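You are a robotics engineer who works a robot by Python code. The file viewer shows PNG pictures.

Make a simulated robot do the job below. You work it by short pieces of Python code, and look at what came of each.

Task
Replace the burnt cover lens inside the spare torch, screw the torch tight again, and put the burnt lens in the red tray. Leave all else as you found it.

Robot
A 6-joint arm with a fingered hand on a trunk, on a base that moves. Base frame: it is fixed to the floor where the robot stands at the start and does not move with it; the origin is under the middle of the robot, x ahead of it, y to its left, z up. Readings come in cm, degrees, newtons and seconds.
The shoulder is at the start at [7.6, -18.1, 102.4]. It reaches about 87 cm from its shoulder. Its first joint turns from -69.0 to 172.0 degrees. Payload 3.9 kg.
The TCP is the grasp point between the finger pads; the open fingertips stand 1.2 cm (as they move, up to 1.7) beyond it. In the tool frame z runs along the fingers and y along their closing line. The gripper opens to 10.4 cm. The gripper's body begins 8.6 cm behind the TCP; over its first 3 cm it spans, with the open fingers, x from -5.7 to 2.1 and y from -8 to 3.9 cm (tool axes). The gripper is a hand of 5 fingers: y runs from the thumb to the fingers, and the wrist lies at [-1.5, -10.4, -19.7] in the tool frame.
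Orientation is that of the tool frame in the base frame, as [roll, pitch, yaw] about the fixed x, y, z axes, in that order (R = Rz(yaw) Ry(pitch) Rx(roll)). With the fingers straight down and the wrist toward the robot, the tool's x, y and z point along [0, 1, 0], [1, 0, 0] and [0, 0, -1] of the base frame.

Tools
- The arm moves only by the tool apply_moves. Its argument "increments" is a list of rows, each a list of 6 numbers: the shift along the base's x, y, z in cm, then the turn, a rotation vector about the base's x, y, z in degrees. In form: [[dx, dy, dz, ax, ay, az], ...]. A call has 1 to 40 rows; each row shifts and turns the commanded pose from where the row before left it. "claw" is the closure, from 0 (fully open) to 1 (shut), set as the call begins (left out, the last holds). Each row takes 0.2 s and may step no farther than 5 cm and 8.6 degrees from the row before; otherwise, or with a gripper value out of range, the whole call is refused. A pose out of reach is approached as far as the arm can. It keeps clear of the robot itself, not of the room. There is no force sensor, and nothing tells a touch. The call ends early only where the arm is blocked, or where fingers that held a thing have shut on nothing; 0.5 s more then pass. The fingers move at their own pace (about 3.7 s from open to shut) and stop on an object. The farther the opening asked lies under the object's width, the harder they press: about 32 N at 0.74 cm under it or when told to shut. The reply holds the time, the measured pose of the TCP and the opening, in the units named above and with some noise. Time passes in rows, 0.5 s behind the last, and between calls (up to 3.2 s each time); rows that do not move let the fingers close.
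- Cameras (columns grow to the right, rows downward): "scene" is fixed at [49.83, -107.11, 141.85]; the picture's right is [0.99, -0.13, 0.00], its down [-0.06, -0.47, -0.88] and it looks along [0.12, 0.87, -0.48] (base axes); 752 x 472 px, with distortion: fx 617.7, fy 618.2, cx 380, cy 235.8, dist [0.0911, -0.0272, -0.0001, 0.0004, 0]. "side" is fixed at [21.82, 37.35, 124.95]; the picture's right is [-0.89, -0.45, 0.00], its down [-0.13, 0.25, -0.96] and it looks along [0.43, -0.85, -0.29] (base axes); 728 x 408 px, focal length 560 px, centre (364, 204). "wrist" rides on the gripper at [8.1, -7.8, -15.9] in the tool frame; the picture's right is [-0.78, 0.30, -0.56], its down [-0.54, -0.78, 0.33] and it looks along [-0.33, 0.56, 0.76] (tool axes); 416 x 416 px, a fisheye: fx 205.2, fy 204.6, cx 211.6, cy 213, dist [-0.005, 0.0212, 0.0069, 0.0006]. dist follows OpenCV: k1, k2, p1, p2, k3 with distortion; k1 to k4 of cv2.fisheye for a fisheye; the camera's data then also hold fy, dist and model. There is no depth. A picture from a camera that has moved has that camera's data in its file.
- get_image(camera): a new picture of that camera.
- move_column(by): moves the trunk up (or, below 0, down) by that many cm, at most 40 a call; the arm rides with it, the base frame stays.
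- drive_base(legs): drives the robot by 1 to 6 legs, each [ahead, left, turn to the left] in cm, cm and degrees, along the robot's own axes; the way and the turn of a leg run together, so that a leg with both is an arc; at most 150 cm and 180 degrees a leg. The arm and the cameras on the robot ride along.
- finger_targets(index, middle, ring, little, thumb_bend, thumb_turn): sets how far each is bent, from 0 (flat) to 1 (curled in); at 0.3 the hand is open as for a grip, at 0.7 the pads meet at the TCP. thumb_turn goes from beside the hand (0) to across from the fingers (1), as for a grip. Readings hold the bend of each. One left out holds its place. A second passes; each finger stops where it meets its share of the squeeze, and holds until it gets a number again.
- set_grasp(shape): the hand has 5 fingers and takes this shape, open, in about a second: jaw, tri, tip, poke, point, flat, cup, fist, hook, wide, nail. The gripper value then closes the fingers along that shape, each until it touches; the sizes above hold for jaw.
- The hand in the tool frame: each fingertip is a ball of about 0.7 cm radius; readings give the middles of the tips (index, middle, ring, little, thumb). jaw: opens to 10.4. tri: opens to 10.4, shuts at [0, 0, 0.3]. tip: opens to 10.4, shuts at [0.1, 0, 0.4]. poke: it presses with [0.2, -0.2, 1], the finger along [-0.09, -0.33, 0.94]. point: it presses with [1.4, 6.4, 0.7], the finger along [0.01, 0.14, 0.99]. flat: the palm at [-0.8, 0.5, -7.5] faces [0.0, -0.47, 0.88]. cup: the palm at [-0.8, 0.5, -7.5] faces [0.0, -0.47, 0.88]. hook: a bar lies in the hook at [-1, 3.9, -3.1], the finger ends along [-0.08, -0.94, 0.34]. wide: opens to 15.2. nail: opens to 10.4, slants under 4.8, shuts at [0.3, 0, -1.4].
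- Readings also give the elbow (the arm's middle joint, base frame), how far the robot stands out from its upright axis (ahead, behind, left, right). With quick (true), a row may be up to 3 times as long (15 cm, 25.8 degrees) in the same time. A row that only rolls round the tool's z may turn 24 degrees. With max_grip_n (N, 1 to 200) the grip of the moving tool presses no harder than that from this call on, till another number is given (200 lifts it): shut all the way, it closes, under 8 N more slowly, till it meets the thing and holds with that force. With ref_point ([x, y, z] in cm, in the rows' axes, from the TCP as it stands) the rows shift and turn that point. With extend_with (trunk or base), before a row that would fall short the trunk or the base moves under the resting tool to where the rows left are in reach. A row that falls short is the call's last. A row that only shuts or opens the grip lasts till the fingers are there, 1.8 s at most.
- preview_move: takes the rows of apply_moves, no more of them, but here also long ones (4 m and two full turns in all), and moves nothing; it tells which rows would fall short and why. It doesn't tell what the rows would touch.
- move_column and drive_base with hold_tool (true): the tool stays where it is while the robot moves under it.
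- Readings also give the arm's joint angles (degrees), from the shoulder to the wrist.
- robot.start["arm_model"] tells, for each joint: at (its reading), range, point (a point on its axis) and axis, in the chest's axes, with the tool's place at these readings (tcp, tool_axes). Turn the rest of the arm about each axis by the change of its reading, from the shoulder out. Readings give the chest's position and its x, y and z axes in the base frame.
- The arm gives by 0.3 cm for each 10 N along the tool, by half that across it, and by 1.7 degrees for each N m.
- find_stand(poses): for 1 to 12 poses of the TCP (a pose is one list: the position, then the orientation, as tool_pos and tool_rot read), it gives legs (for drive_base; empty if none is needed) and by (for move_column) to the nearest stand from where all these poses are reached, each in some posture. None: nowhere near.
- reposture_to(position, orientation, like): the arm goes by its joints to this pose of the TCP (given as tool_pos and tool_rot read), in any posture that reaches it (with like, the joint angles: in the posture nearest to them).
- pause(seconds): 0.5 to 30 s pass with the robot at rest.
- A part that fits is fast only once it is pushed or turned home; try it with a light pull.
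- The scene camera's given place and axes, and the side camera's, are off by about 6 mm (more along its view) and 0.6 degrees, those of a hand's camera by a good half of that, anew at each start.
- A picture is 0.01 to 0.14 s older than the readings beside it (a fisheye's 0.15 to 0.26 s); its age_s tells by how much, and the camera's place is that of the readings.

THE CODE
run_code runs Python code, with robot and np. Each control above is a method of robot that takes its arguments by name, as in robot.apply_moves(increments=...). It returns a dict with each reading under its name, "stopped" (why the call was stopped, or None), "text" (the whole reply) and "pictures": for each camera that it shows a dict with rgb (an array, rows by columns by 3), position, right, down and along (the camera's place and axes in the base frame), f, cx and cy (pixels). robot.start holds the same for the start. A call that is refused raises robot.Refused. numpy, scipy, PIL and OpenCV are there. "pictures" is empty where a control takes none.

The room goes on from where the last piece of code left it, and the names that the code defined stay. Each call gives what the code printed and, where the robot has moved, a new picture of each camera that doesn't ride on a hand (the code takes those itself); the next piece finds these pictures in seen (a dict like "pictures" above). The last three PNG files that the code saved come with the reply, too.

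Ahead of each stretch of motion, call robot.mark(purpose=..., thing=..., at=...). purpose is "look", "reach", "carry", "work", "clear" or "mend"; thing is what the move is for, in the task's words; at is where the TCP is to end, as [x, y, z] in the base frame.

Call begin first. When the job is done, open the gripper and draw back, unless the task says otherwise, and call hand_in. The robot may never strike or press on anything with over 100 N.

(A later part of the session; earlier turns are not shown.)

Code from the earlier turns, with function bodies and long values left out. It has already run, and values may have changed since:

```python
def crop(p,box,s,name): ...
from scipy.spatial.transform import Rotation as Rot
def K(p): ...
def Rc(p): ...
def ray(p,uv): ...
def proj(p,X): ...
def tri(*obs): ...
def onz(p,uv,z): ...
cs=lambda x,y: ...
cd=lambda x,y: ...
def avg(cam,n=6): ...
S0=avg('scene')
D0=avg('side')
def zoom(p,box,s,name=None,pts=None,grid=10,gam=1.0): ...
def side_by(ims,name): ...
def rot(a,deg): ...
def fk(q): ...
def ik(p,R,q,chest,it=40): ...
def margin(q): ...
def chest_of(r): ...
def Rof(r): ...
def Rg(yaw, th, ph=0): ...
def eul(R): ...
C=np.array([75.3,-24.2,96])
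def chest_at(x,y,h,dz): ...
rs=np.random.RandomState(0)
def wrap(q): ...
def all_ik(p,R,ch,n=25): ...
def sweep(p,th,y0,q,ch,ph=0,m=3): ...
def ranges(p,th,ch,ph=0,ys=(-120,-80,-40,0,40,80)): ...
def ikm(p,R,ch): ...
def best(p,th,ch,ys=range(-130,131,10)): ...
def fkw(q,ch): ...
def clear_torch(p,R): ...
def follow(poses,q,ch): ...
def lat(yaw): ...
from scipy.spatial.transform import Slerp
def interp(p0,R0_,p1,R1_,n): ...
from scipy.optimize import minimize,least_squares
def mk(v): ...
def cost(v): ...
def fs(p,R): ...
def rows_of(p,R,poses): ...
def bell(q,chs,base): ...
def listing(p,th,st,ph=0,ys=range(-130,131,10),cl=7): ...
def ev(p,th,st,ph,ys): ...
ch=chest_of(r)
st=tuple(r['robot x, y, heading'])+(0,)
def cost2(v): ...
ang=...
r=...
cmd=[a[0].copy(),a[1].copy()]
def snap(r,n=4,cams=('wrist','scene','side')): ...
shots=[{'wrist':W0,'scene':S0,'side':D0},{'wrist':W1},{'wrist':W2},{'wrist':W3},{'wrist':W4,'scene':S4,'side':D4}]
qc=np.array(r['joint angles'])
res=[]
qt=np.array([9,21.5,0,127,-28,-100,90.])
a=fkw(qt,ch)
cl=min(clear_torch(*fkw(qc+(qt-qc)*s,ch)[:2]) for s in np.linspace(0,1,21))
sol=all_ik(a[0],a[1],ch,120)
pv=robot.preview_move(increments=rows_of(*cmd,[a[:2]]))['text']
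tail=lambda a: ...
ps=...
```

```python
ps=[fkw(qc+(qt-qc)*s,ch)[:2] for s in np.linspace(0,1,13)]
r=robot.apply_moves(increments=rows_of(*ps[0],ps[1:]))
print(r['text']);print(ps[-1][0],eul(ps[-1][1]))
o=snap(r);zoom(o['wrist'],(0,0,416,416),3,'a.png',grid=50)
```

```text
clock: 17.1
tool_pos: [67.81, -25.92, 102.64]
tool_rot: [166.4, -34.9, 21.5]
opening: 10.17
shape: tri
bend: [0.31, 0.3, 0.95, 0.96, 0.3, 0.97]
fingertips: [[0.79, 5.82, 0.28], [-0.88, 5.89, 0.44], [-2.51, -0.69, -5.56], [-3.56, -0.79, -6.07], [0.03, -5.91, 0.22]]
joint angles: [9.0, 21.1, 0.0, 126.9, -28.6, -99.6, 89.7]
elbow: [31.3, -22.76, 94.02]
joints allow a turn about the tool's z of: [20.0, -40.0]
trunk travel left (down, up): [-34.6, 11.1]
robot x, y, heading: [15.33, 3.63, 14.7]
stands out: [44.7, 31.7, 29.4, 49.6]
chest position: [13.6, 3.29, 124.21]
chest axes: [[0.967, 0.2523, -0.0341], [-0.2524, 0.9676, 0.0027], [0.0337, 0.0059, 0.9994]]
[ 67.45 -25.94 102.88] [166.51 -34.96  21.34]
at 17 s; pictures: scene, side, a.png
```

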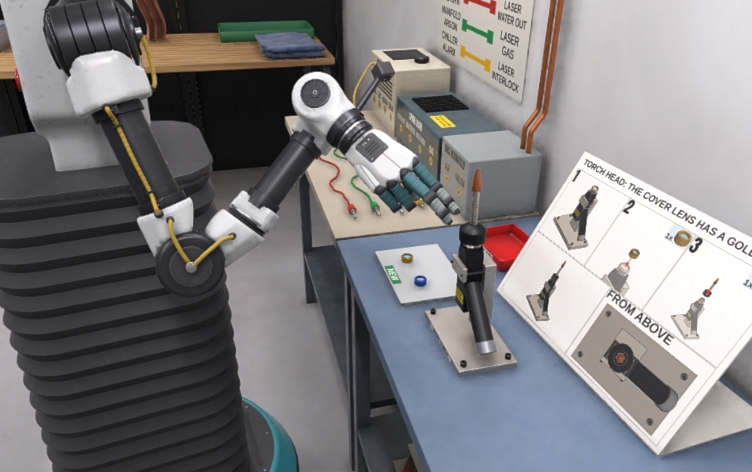

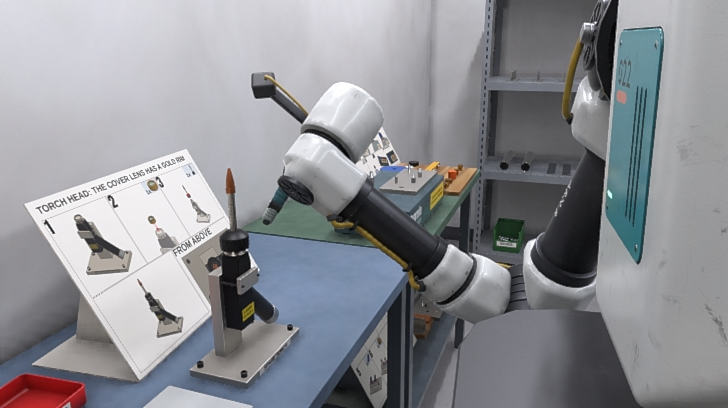

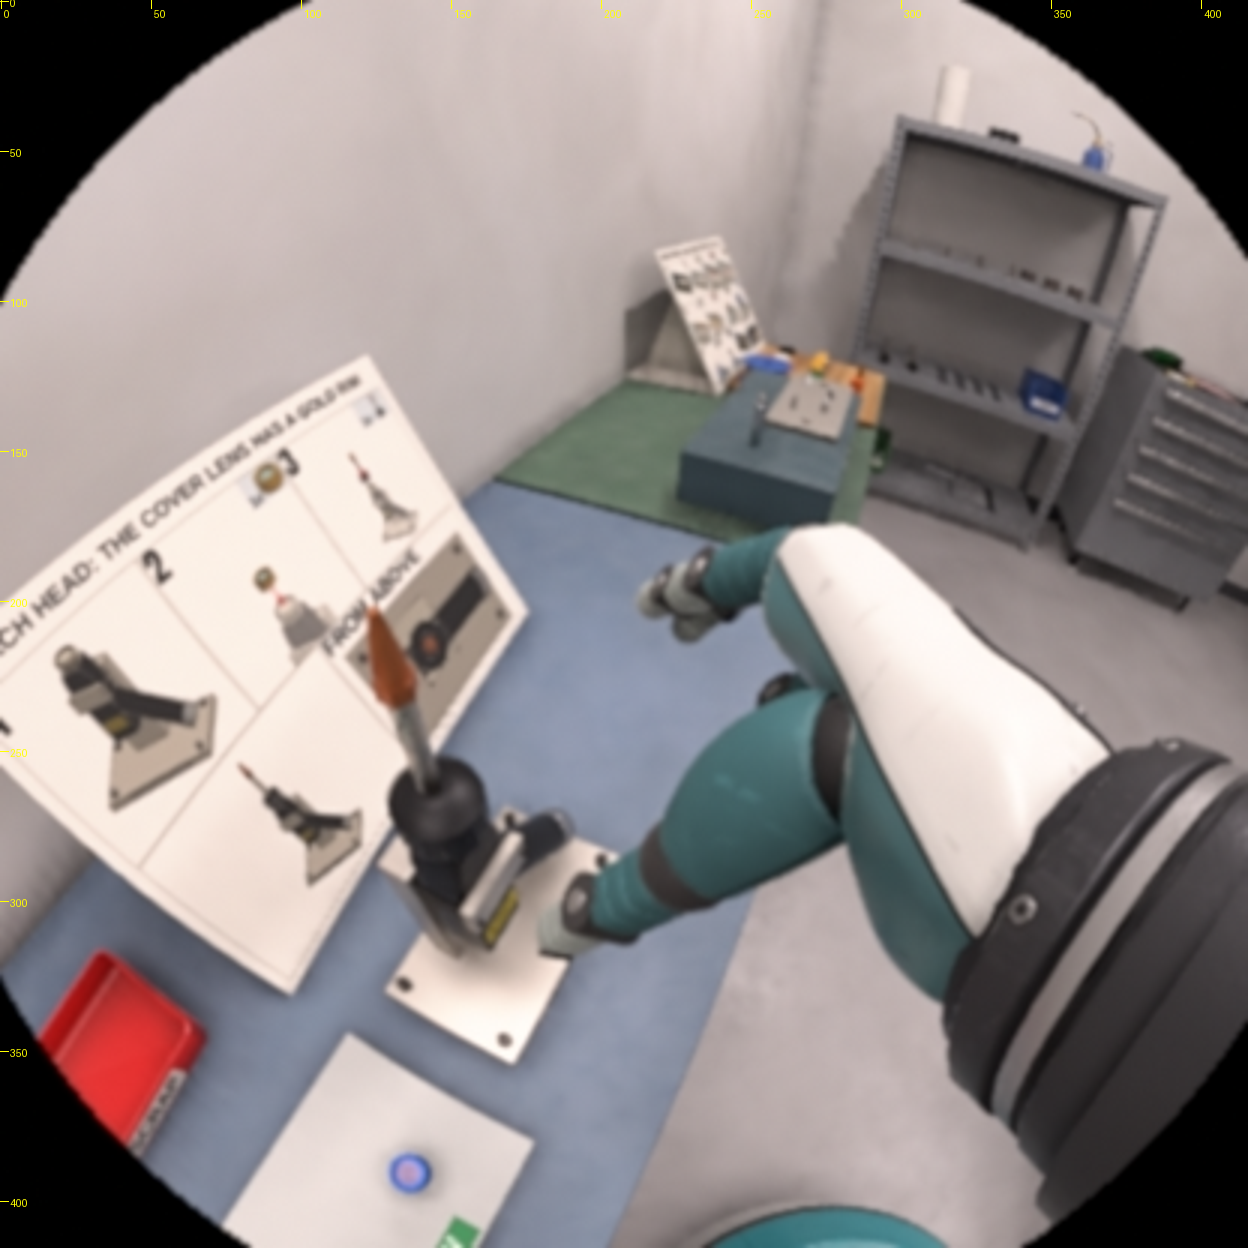

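```python
for n,i in zip('abc',(1,3,5)): zoom(shots[i]['wrist'],(0,0,416,416),3,n+'.png',grid=0)
for s in shots:
    w=s['wrist'];R=Rof(w['r']);print(R.T@(w['position']-np.array(w['r']['tool_pos'])),eul(R.T@Rc(w)))
for i in range(4):
    p=robot.get_image(camera='wrist')['pictures']['wrist'];print(p['position'],p['along']*100)
```

```text
[  8.25  -7.85 -15.91] [ 23.43  33.89 159.12]
[  8.23  -7.98 -16.02] [ 23.61  33.9  159.26]
[  8.22  -7.83 -15.77] [ 23.63  33.85 158.96]
[  8.25  -7.78 -15.95] [ 23.42  33.87 159.17]
[  8.08  -7.86 -15.92] [ 23.54  33.89 159.23]
[  8.22  -8.01 -15.96] [ 23.64  33.8  159.14]
[  8.12  -7.81 -15.96] [ 23.62  33.86 159.25]
[ 62.57 -15.79 118.5 ] [ 33.17 -64.2  -69.13]
[ 62.57 -15.79 118.5 ] [ 33.17 -64.2  -69.13]
[ 62.57 -15.79 118.5 ] [ 33.17 -64.2  -69.13]
[ 62.57 -15.79 118.5 ] [ 33.17 -64.2  -69.13]
at 17 s; pictures: a.png, b.png, c.png
```

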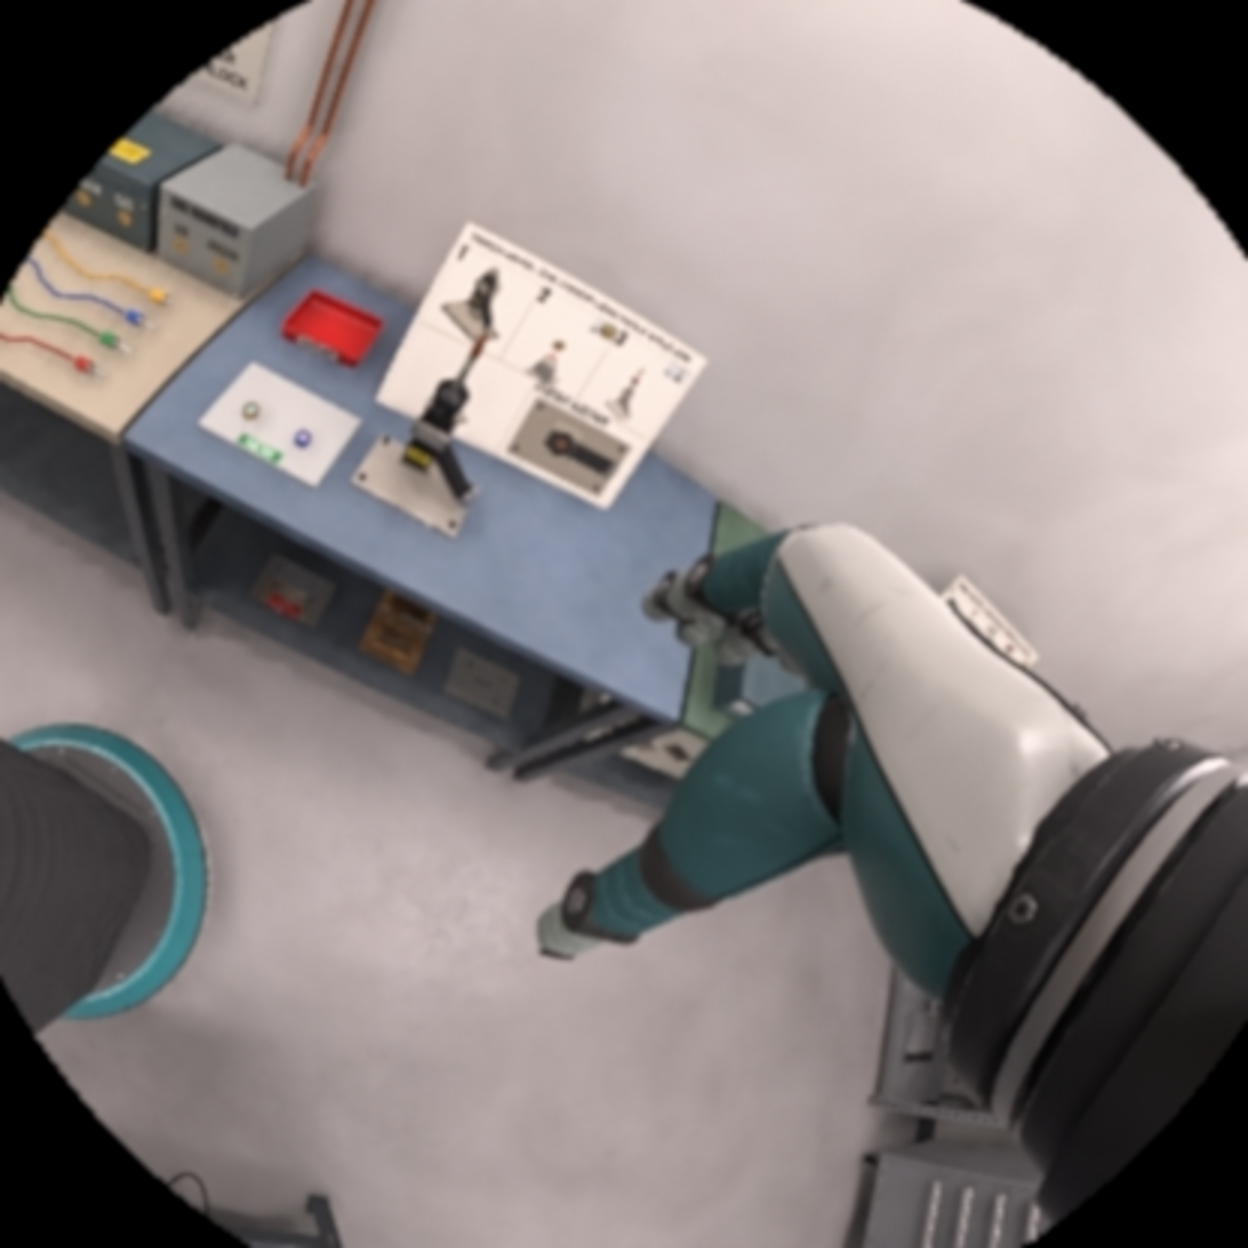

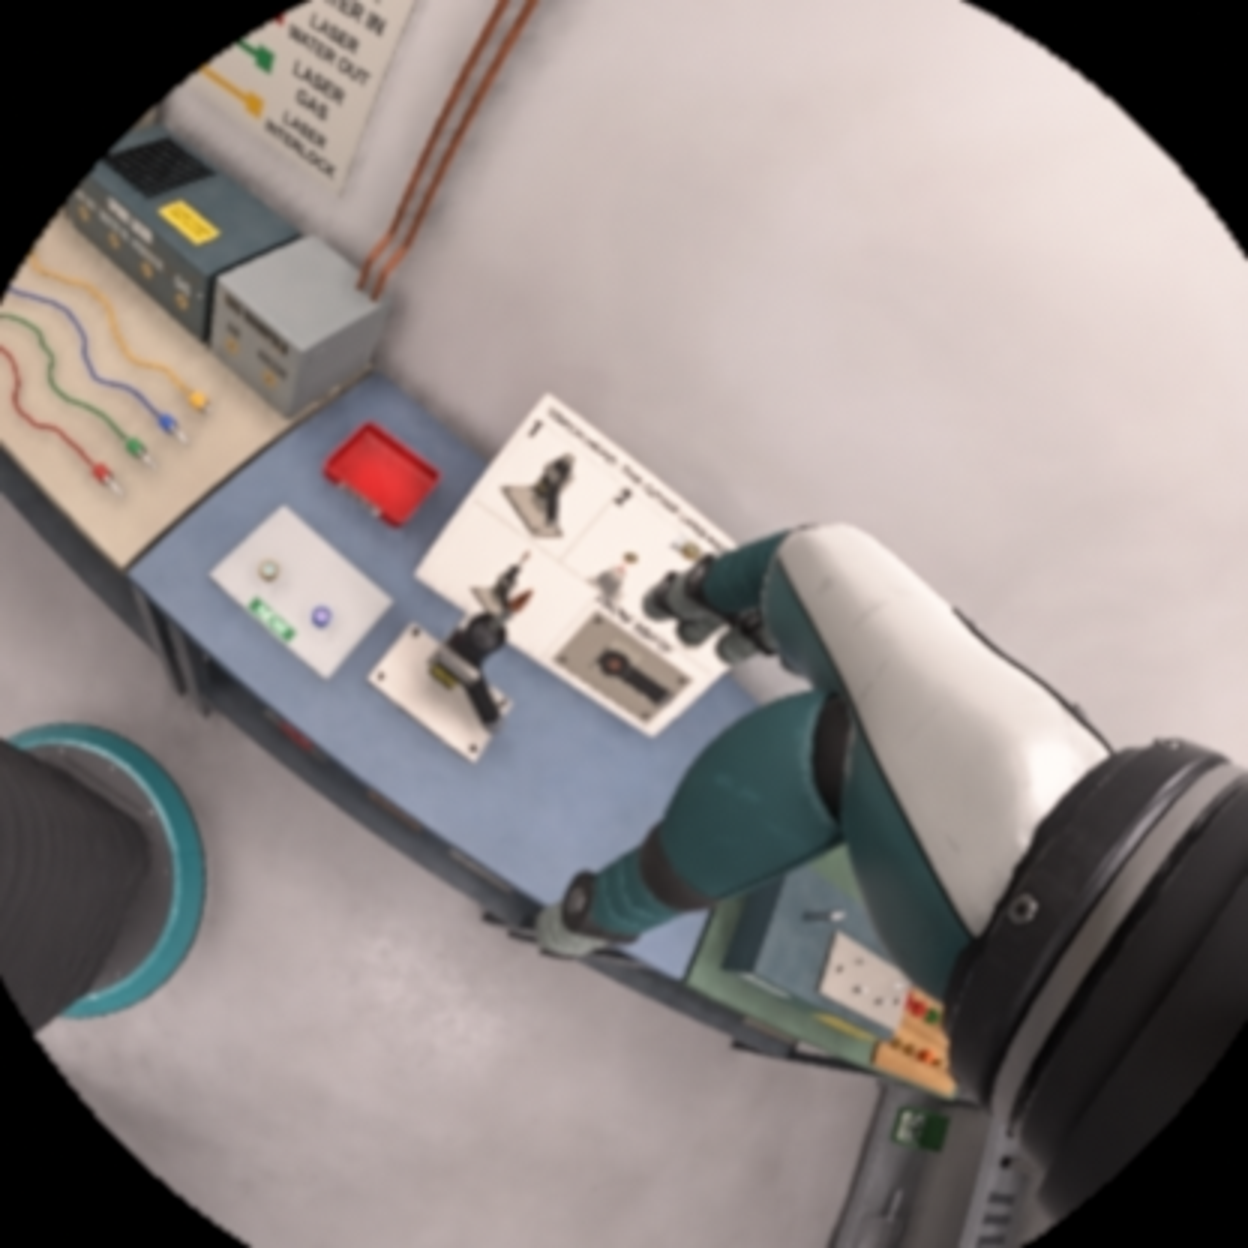

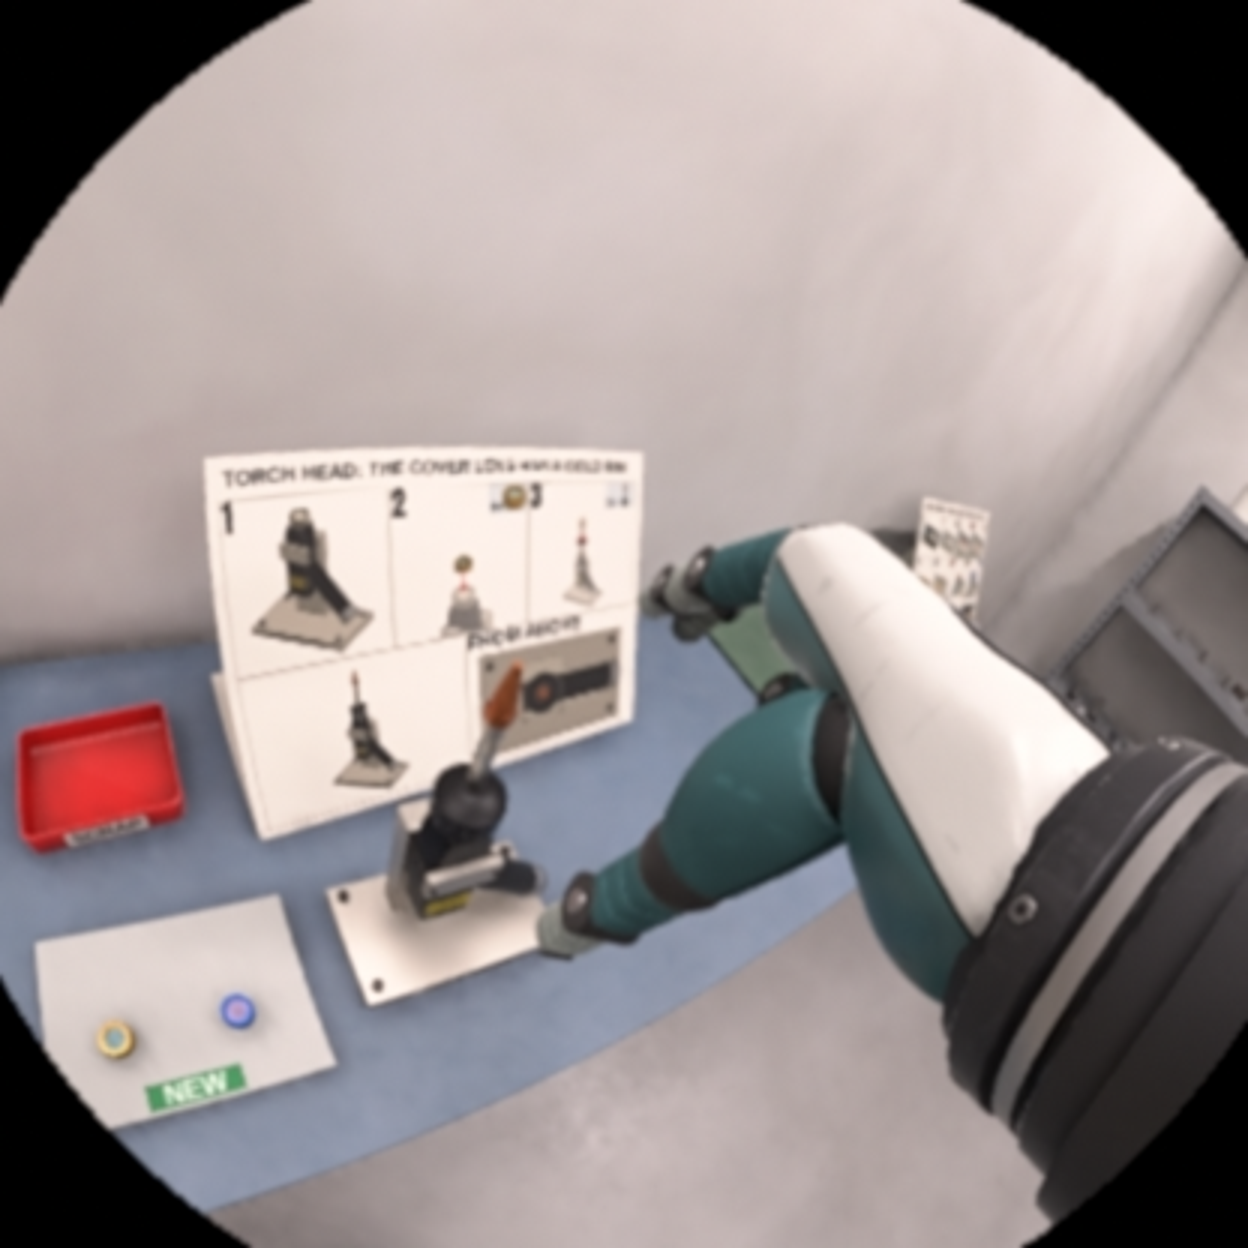

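```python
w3=lambda d:{k:(v[0]/3-.5,v[1]/3-.5) for k,v in d.items()}
OW={0:w3(dict(cTL=(534,103),cTR=(796,276),cBL=(413,304),cBR=(678,444),bFL=(399,381),bFR=(508,442),bBL=(428,346),gold=(264,302),blue=(327,335),mBR=(398,324),mFR=(344,389),mBL=(269,255),mFL=(199,314),tip=(579,187),cap=(523,273))),
1:w3(dict(cTL=(469,221),cTR=(708,360),cBL=(375,400),cBR=(607,508),bFL=(363,477),bFR=(452,524),bBL=(386,441),gold=(250,411),blue=(303,438),mBR=(361,422),mFR=(317,486),mBL=(253,363),mFL=(199,422),cap=(452,394))),
2:w3(dict(cTL=(449,354),cBL=(332,555),cBR=(595,714),bFL=(297,663),bFR=(396,733),bBL=(334,616),bBR=(427,684),gold=(182,560),blue=(235,605),mBR=(310,584),mFR=(244,669),mBL=(198,493),mFL=(123,571),cap=(384,607))),
3:w3(dict(cTL=(547,392),cBL=(414,574),cBR=(653,738),bFL=(380,677),bFR=(473,748),bBL=(415,632),gold=(268,571),blue=(321,616),mBR=(394,600),mFR=(329,679),mBL=(284,506),mFL=(209,575),cap=(486,631),tip=(531,592))),
4:w3(dict(cTL=(450,351),cBL=(324,638),cBR=(667,752),bFL=(322,793),bFR=(467,846),bBL=(348,718),bBR=(486,773),gold=(132,693),blue=(220,738),mBR=(307,684),mFR=(255,821),mBL=(129,596),mFL=(56,724),cap=(457,724),tip=(527,671))),
5:w3(dict(cTL=(204,458),cTR=(644,452),cBL=(263,840),cBR=(634,722),bFL=(377,986),bBL=(343,896),gold=(115,1039),blue=(238,1011),mBR=(279,895),mFR=(337,1064),mBL=(35,943),cap=(470,799),tip=(518,664))),
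6:w3(dict(cTR=(368,353),cBL=(292,996),cBR=(529,612),bFL=(504,1040),bBL=(404,984),bFR=(602,860),blue=(410,1173),mBR=(349,1033),mFR=(535,1141),cap=(438,806),tip=(373,610)))}
side_by([zoom(S0,(365,230,525,380),7,grid=0)],'a.png')
side_by([zoom(D0,(125,310,305,408),7,grid=0)],'b.png')
side_by([zoom(S0,(575,142,595,162),14,grid=5),zoom(S0,(650,445,670,465),14,grid=5),zoom(D0,(14,194,34,214),14,grid=5),zoom(D0,(177,139,197,159),14,grid=5)],'c.png')
```

```text
at 17 s; pictures: a.png, b.png, c.png
```

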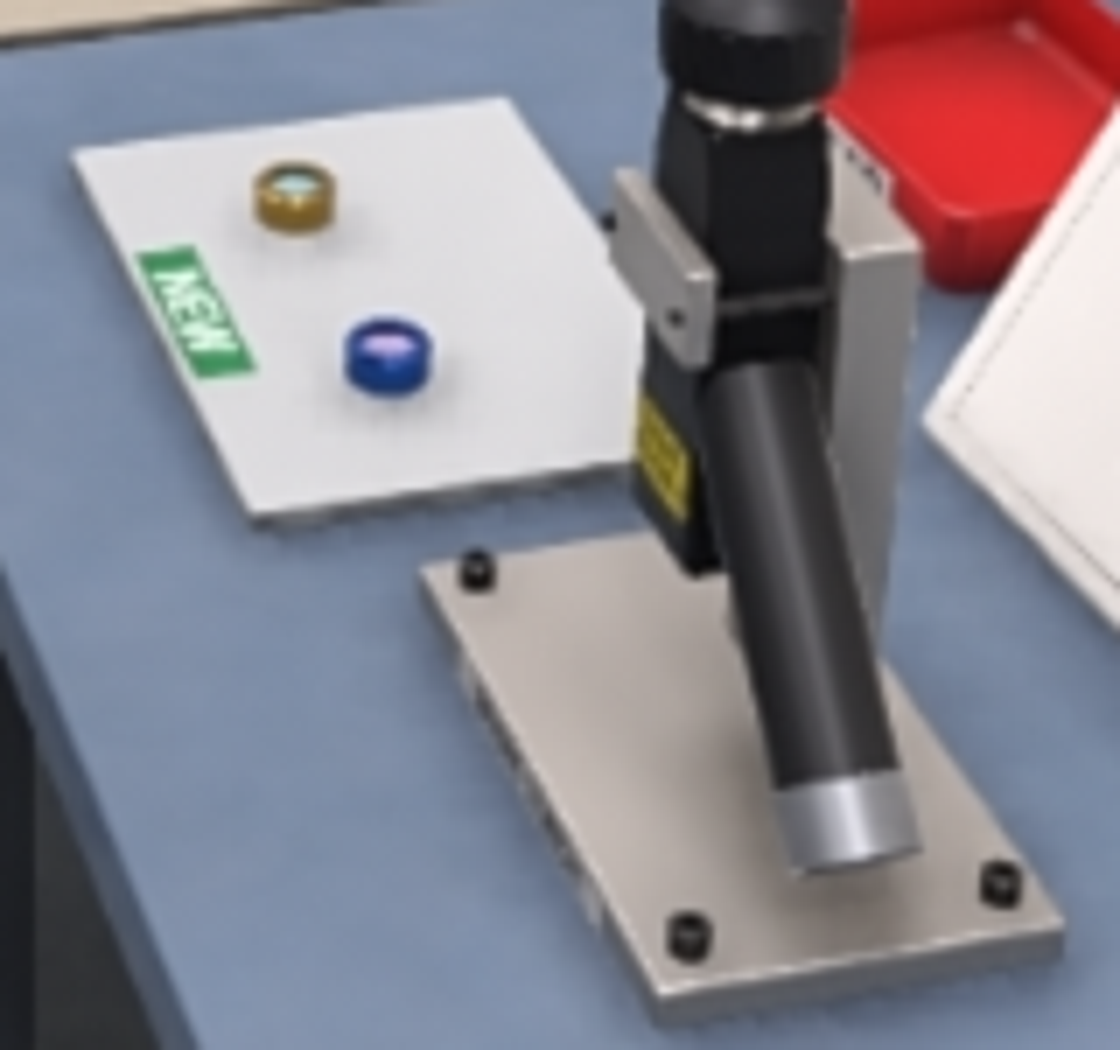

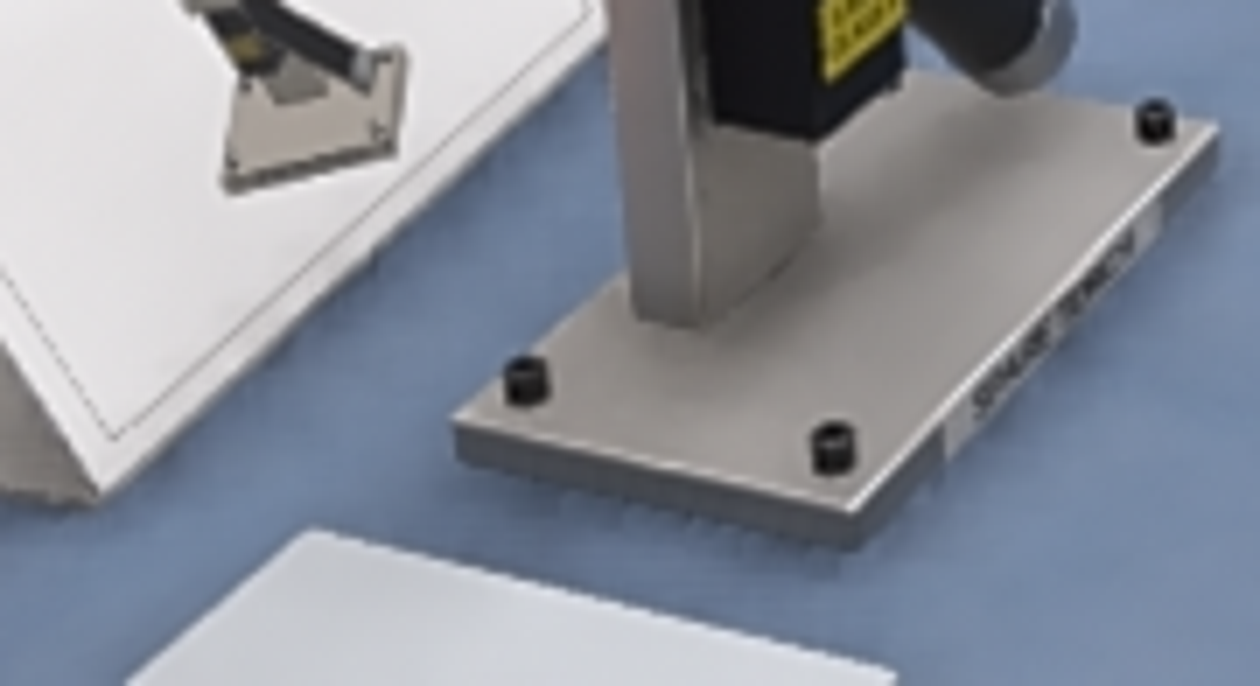

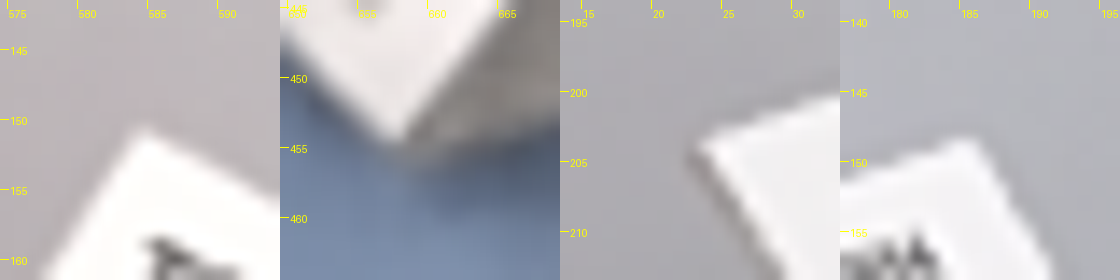

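```python
zz=lambda d,x0,y0,s:{k:(x0+v[0]/s-.5,y0+v[1]/s-.5) for k,v in d.items()}
OS=zz(dict(gold=(295,198),blue=(388,357),bFL=(477,569),bFR=(689,936),bBR=(1000,883),mFL=(70,152),mBL=(505,97),mFR=(252,515),cBL=(921,420)),365,230,7)
OS.update(cTL=(584.3,150.3),cBR=(657.7,455),tip=(478,167.2),cap=(472.1,233.7))
OD=zz(dict(bFL=(833,448),bBL=(526,380),bFR=(1155,120),mBR=(310,528),mFR=(899,673),cBL=(102,493)),125,310,7)
OD.update(cTL=(23.3,203.6),cTR=(185.8,148.2),tip=(228.5,167.6),cap=(233.9,241.2))
def adj(p,v):
    q=dict(p);R=Rc(p);q['position']=np.array(p['position'])+R@v[:3];R=R@Rot.from_rotvec(np.radians(v[3:6])).as_matrix()
    q['right'],q['down'],q['along']=R.T;return q
def BA(verbose=True):
    global cal,LM
    names=sorted(set(k for d in list(OW.values())+[OS,OD] for k in d))
    X0=[tri(*([(shots[i]['wrist'],d[k]) for i,d in OW.items() if k in d]+[(c,d[k]) for c,d in((S0,OS),(D0,OD)) if k in d]))[0] for k in names]
    def res(v,show=False):
        X=dict(zip(names,v[18:].reshape(-1,3)));o=[v[:6]/([.35]*3+[.35]*3),v[6:12]/[.6,.6,1,.6,.6,.6],v[12:18]/[.6,.6,1,.6,.6,.6]]
        for nm,c,d in [(i,adj(shots[i]['wrist'],v[:6]),d) for i,d in OW.items()]+[('S',adj(S0,v[6:12]),OS),('D',adj(D0,v[12:18]),OD)]:
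            e=proj(c,[X[k] for k in d])-np.array(list(d.values()));o.append(e.ravel()/.35)
            if show:print(nm,'rms',np.sqrt((e**2).mean()).round(2),{k:a.round(1).tolist() for k,a in zip(d,e) if abs(a).max()>.7})
        o.append((X['tip']-X['cap'])[:2]/.02)
        o.append(np.array([X[k][2]-X['bFL'][2] for k in('bFR','bBL','bBR')]+[X[k][2]-X['mFL'][2] for k in('mFR','mBL','mBR')]+[X['cTL'][2]-X['cTR'][2],X['cBL'][2]-X['cBR'][2],X['gold'][2]-X['blue'][2]])/.03)
        return np.concatenate(o)
    s=least_squares(res,np.r_[np.zeros(18),np.ravel(X0)],loss='soft_l1');sd=np.sqrt(np.diag(np.linalg.inv(s.jac.T@s.jac)))
    cal=dict(wrist=s.x[:6],scene=s.x[6:12],side=s.x[12:18]);LM=dict(zip(names,s.x[18:].reshape(-1,3)))
    if verbose:
        res(s.x,True);print(cal,sd[:6])
        for k,e in zip(names,sd[18:].reshape(-1,3)):print(k,LM[k],e)
BA()
cam=lambda o,c:adj(o[c],cal[c])
def circ(c,rad,n=28,u=(0,0,1)):
    u=np.array(u,float);u/=np.linalg.norm(u);a=np.cross(u,[1,0,0.]);a/=np.linalg.norm(a);b=np.cross(u,a)
    t=np.linspace(0,2*np.pi,n,endpoint=False);return np.array(c)+rad*(np.outer(np.cos(t),a)+np.outer(np.sin(t),b))
Z=np.array([0,0,1.])
def capmodel(c,u=Z): 
    c=np.array(c);u=np.array(u);return np.vstack([circ(c-.95*u,2.1,u=u),circ(c+.95*u,2.1,u=u),circ(c+2.1*u,.55,10,u),circ(c+7.75*u,.72,10,u),[c+11.6*u]])
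M=capmodel(LM['cap'])
side_by([zoom(S0,(450,160,495,260),10,gam=.6,pts=proj(cam(shots[0],'scene'),M)),zoom(D0,(210,160,255,260),10,gam=.6,pts=proj(cam(shots[0],'side'),M)),zoom(shots[6]['wrist'],(115,195,170,295),10,gam=.6,pts=proj(cam(shots[6],'wrist'),M))],'a.png')
def tips(r): return np.array(r['tool_pos'])+np.array(r['fingertips'])@Rof(r).T
o=shots[4];T=tips(o['wrist']['r'])
side_by([zoom(o['scene'],(375,50,495,110),6,gam=.6,pts=proj(cam(o,'scene'),T)),zoom(o['side'],(220,45,330,105),6,gam=.6,pts=proj(cam(o,'side'),T))],'b.png')
zoom(o['wrist'],(160,170,280,330),6,'c.png',gam=.6,pts=proj(cam(o,'wrist'),T))
```

```text
0 rms 0.33 {'mFR': [-0.8, -0.2]}
1 rms 0.29 {'cap': [0.1, 0.7]}
2 rms 0.51 {'cap': [0.7, 1.5]}
3 rms 0.37 {'mFR': [-0.9, 0.0], 'cap': [-0.3, 0.7], 'tip': [0.1, -1.0]}
4 rms 0.32 {'mFL': [-0.2, 0.7]}
5 rms 0.3 {}
6 rms 0.24 {'cTR': [-0.3, 0.8]}
S rms 0.18 {}
D rms 0.16 {}
{'wrist': array([-0.07,  0.11,  0.09, -0.17,  0.16,  0.08]), 'scene': array([-0.21,  0.19,  0.58,  0.2 , -0.22, -0.15]), 'side': array([-0.39,  0.37,  0.13,  0.06, -0.32,  0.25])} [0.08 0.09 0.19 0.05 0.07 0.06]
bBL [ 78.18 -16.93  77.63] [0.1  0.09 0.22]
bBR [ 80.01 -31.37  77.63] [0.11 0.13 0.22]
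bFL [ 70.63 -17.87  77.63] [0.09 0.09 0.21]
bFR [ 72.48 -32.37  77.64] [0.09 0.1  0.21]
blue [70.36 -7.33 77.37] [0.1  0.09 0.23]
cBL [ 84.41 -10.94  76.57] [0.11 0.09 0.22]
cBR [ 93.66 -51.95  76.57] [0.12 0.13 0.22]
cTL [ 99.    -7.61 102.56] [0.14 0.1  0.2 ]
cTR [108.38 -48.58 102.57] [0.23 0.17 0.2 ]
cap [ 75.21 -23.24  95.73] [0.09 0.09 0.2 ]
gold [69.3   1.69 77.37] [0.11 0.1  0.23]
mBL [76.91  7.9  76.75] [0.12 0.11 0.22]
mBR [ 79.33 -11.81  76.74] [0.11 0.09 0.22]
mFL [63.21  6.2  76.74] [0.12 0.11 0.22]
mFR [ 65.59 -13.51  76.74] [0.09 0.09 0.22]
tip [ 75.19 -23.24 106.8 ] [0.09 0.09 0.19]
at 17 s; pictures: a.png, b.png, c.png
```

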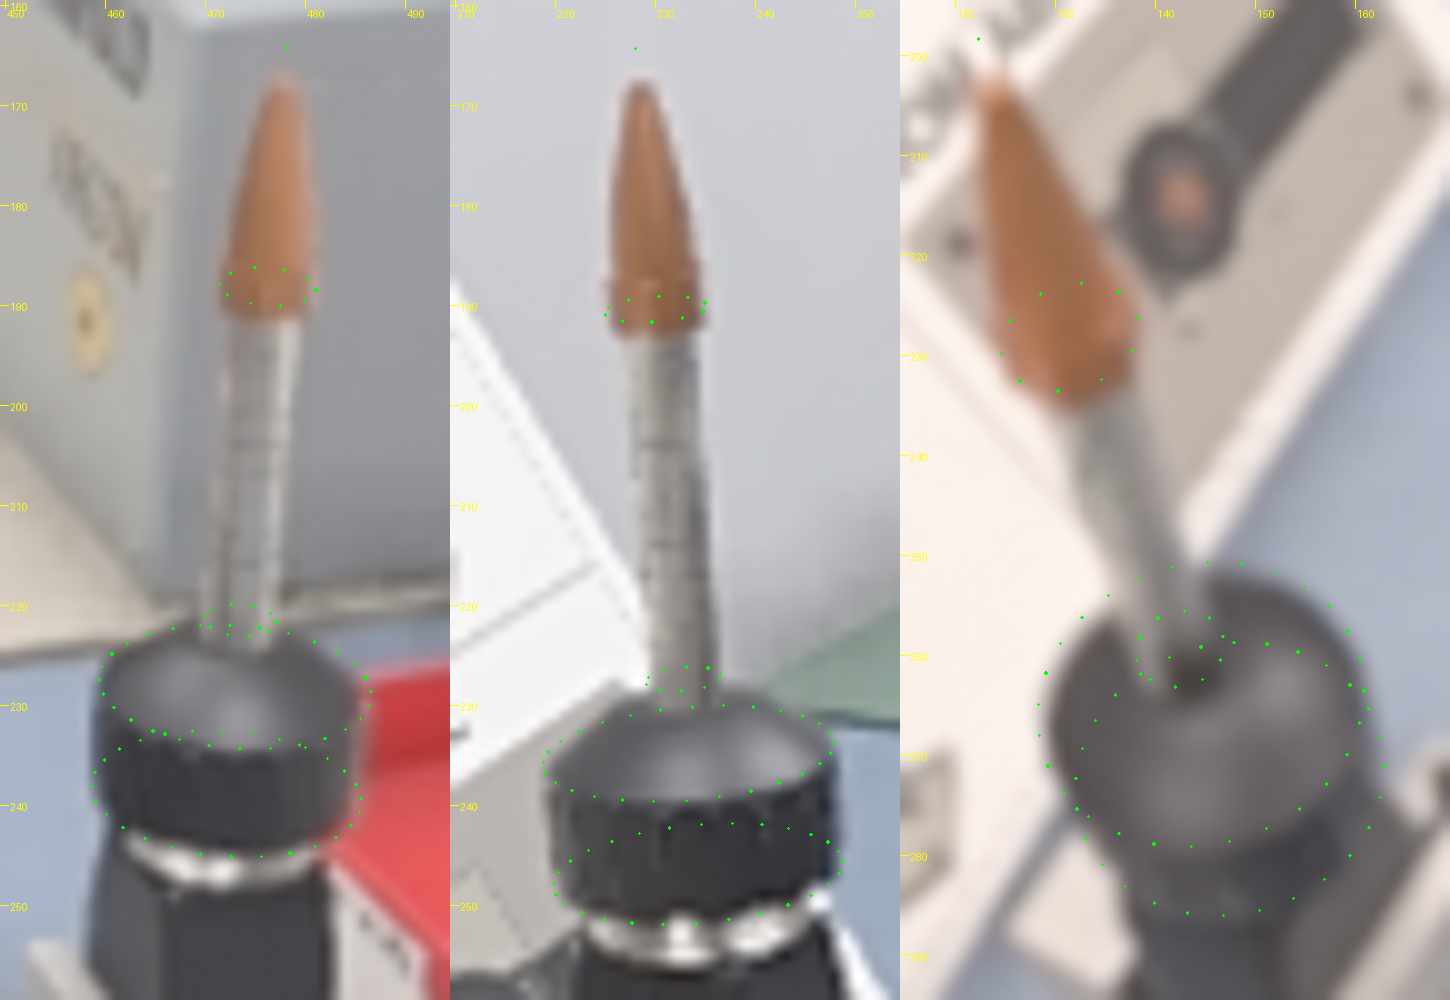

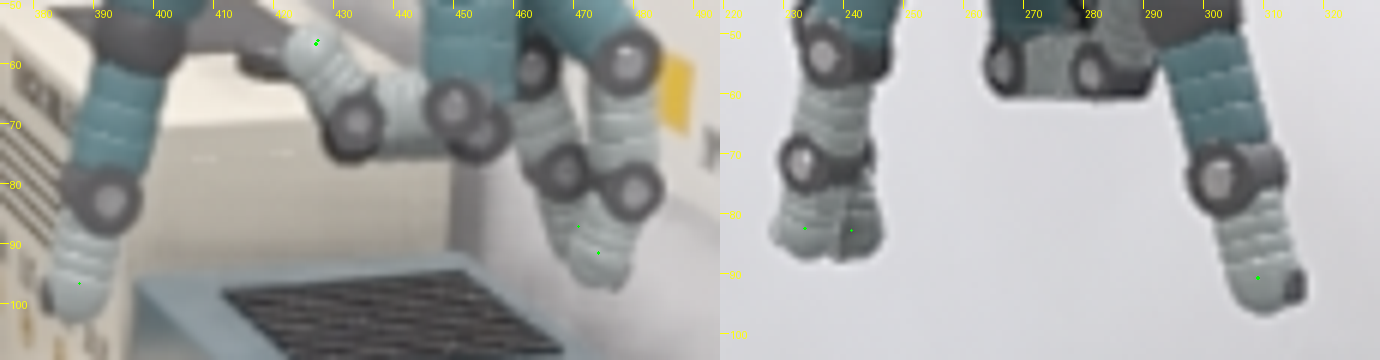

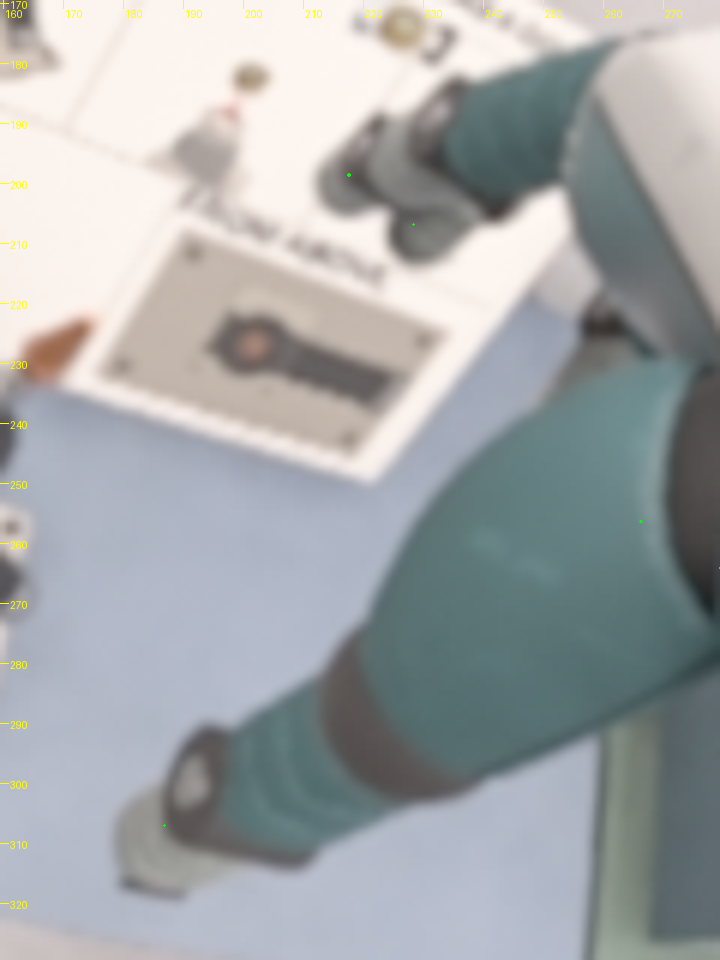

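```python
def mount():
    t=[];Rs=[]
    for s in shots:
        if 'wrist' not in s: continue
        w=s['wrist'];R=Rof(w['r']);Rs.append(R.T@Rc(w));t.append(Rc(w).T@(np.array(w['r']['tool_pos'])-w['position']))
    return np.mean(t,0),Rot.from_matrix(Rs).mean().as_matrix()
def tcp_of(w):
    t,Rm=mount();R=Rot.from_matrix(Rc(w)@Rm.T).as_matrix();return w['position']+Rc(w)@t,R
cmd=list(tcp_of(shots[-1]['wrist']));print(cmd[0],eul(cmd[1]))
def brief(r):
    print({k:r[k] for k in('stopped','clock','tool_pos','tool_rot','opening','joint angles')},r['fingertips'][:2],r['fingertips'][4],r['bend'])
    known=('clock','tool_','opening','shape','bend','fingertips','joint','elbow','trunk','robot x','stands','chest')
    for l in r['text'].split('\n'):
        if not l.startswith(known):print('  !!',l)
def go(poses,**kw):
    global r
    rows=rows_of(cmd[0],cmd[1],poses)
    if np.abs(rows).max()>1e-6:
        pv=robot.preview_move(increments=rows)['text']
        if not pv.startswith('every row'): raise RuntimeError(pv)
    r=robot.apply_moves(increments=rows,**kw)
    cmd[0],cmd[1]=np.array(poses[-1][0],float),poses[-1][1]
    brief(r);return r
def look(n=4,cams=('wrist','scene','side')):
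    o=snap(r,n,cams);p,R=tcp_of(o['wrist']);o['cmd']=(cmd[0].copy(),cmd[1].copy())
    print('shot',len(shots)-1,'tcp',p,'err',p-cmd[0],np.degrees(Rot.from_matrix(R@cmd[1].T).as_rotvec()));return o
AX=np.array([75.21,-23.24,0]);TH=25;L0=.34
def G(yaw,z,l=None,ax=None,yo=0):
    return (AX if ax is None else np.array([ax[0],ax[1],0.]))+[0,0,z]-(L0 if l is None else l)*lat(yaw)-yo*lat(yaw-90),Rg(yaw,TH)
n=10;sl=Slerp([0,1],Rot.from_matrix([cmd[1],Rg(-100,TH)]));ps=[]
off0=cmd[0]-G(-66,102.6,7.9)[0]
for s in np.linspace(0,1,n+1)[1:]:
    e=1-(1-s)**1.6
    ps.append((G(-66-34*s,102.6+(96.75-102.6)*s,7.9+(L0-7.9)*e)[0]+off0*(1-e),sl(s).as_matrix()))
ch=chest_of(r);Q=follow(ps,np.array(r['joint angles']),ch);print([round(bell(q,ch,st),1) for q in Q],off0)
print([(R.T@(AX+[0,0,p[2]]-p)).round(1).tolist() for p,R in ps])
robot.mark(purpose='reach',thing='nozzle cap of the spare torch',at=[float(v) for v in ps[-1][0]])
go(ps,claw=.36)
o=look()
def capmodel(c,u=Z): 
    c=np.array(c);u=np.array(u);return np.vstack([circ(c-.95*u,2.1,u=u),circ(c+.95*u,2.1,u=u),circ(c+1.8*u,.55,10,u),circ(c+7.55*u,.72,10,u),[c+11.07*u]])
def show(o,M=None,name='a.png',c=None,s=7,gam=.65):
    c=LM['cap']+[0,0,4] if c is None else c;ims=[]
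    for k in('scene','side','wrist'):
        if k not in o: continue
        u,v=proj(cam(o,k),c)[0];w=32 if k!='wrist' else 48
        ims.append(zoom(o[k],(u-w,v-62,u+w,v+62),s,gam=gam,pts=None if M is None else proj(cam(o,k),M)))
    side_by(ims,name)
show(o,np.vstack([capmodel(LM['cap']),tips(r)]))
zoom(o['wrist'],(0,0,416,416),3,'b.png',grid=0)
```

```text
[ 67.75 -26.01 102.64] [166.39 -34.94  21.45]
[np.float64(9.2), np.float64(8.1), np.float64(7.4), np.float64(7.0), np.float64(6.8), np.float64(6.9), np.float64(7.0), np.float64(7.2), np.float64(7.5), np.float64(7.8)] [-0.25  0.45  0.04]
[[5.6, -0.7, 3.8], [4.8, -0.5, 3.1], [4.0, -0.3, 2.5], [3.2, -0.2, 2.0], [2.5, -0.1, 1.5], [1.9, -0.0, 1.1], [1.3, -0.0, 0.7], [0.8, 0.0, 0.4], [0.5, 0.0, 0.2], [0.3, -0.0, 0.1]]
{'stopped': None, 'clock': 19.7, 'tool_pos': [74.93, -22.92, 96.81], 'tool_rot': [-179.8, -25.0, -10.4], 'opening': 6.69, 'joint angles': [32.0, 8.2, 0.0, 90.9, -38.4, -109.1, 102.7]} [[0.82, 4.08, 0.39], [-1.01, 4.01, 0.4]] [0.07, -4.07, 0.34] [0.45, 0.45, 0.95, 0.96, 0.44, 0.99]
shot 7 tcp [ 74.83 -22.98  96.73] err [-0.05  0.2  -0.02] [ 0.17 -0.   -0.32]
at 20 s; pictures: scene, side, a.png, b.png
```

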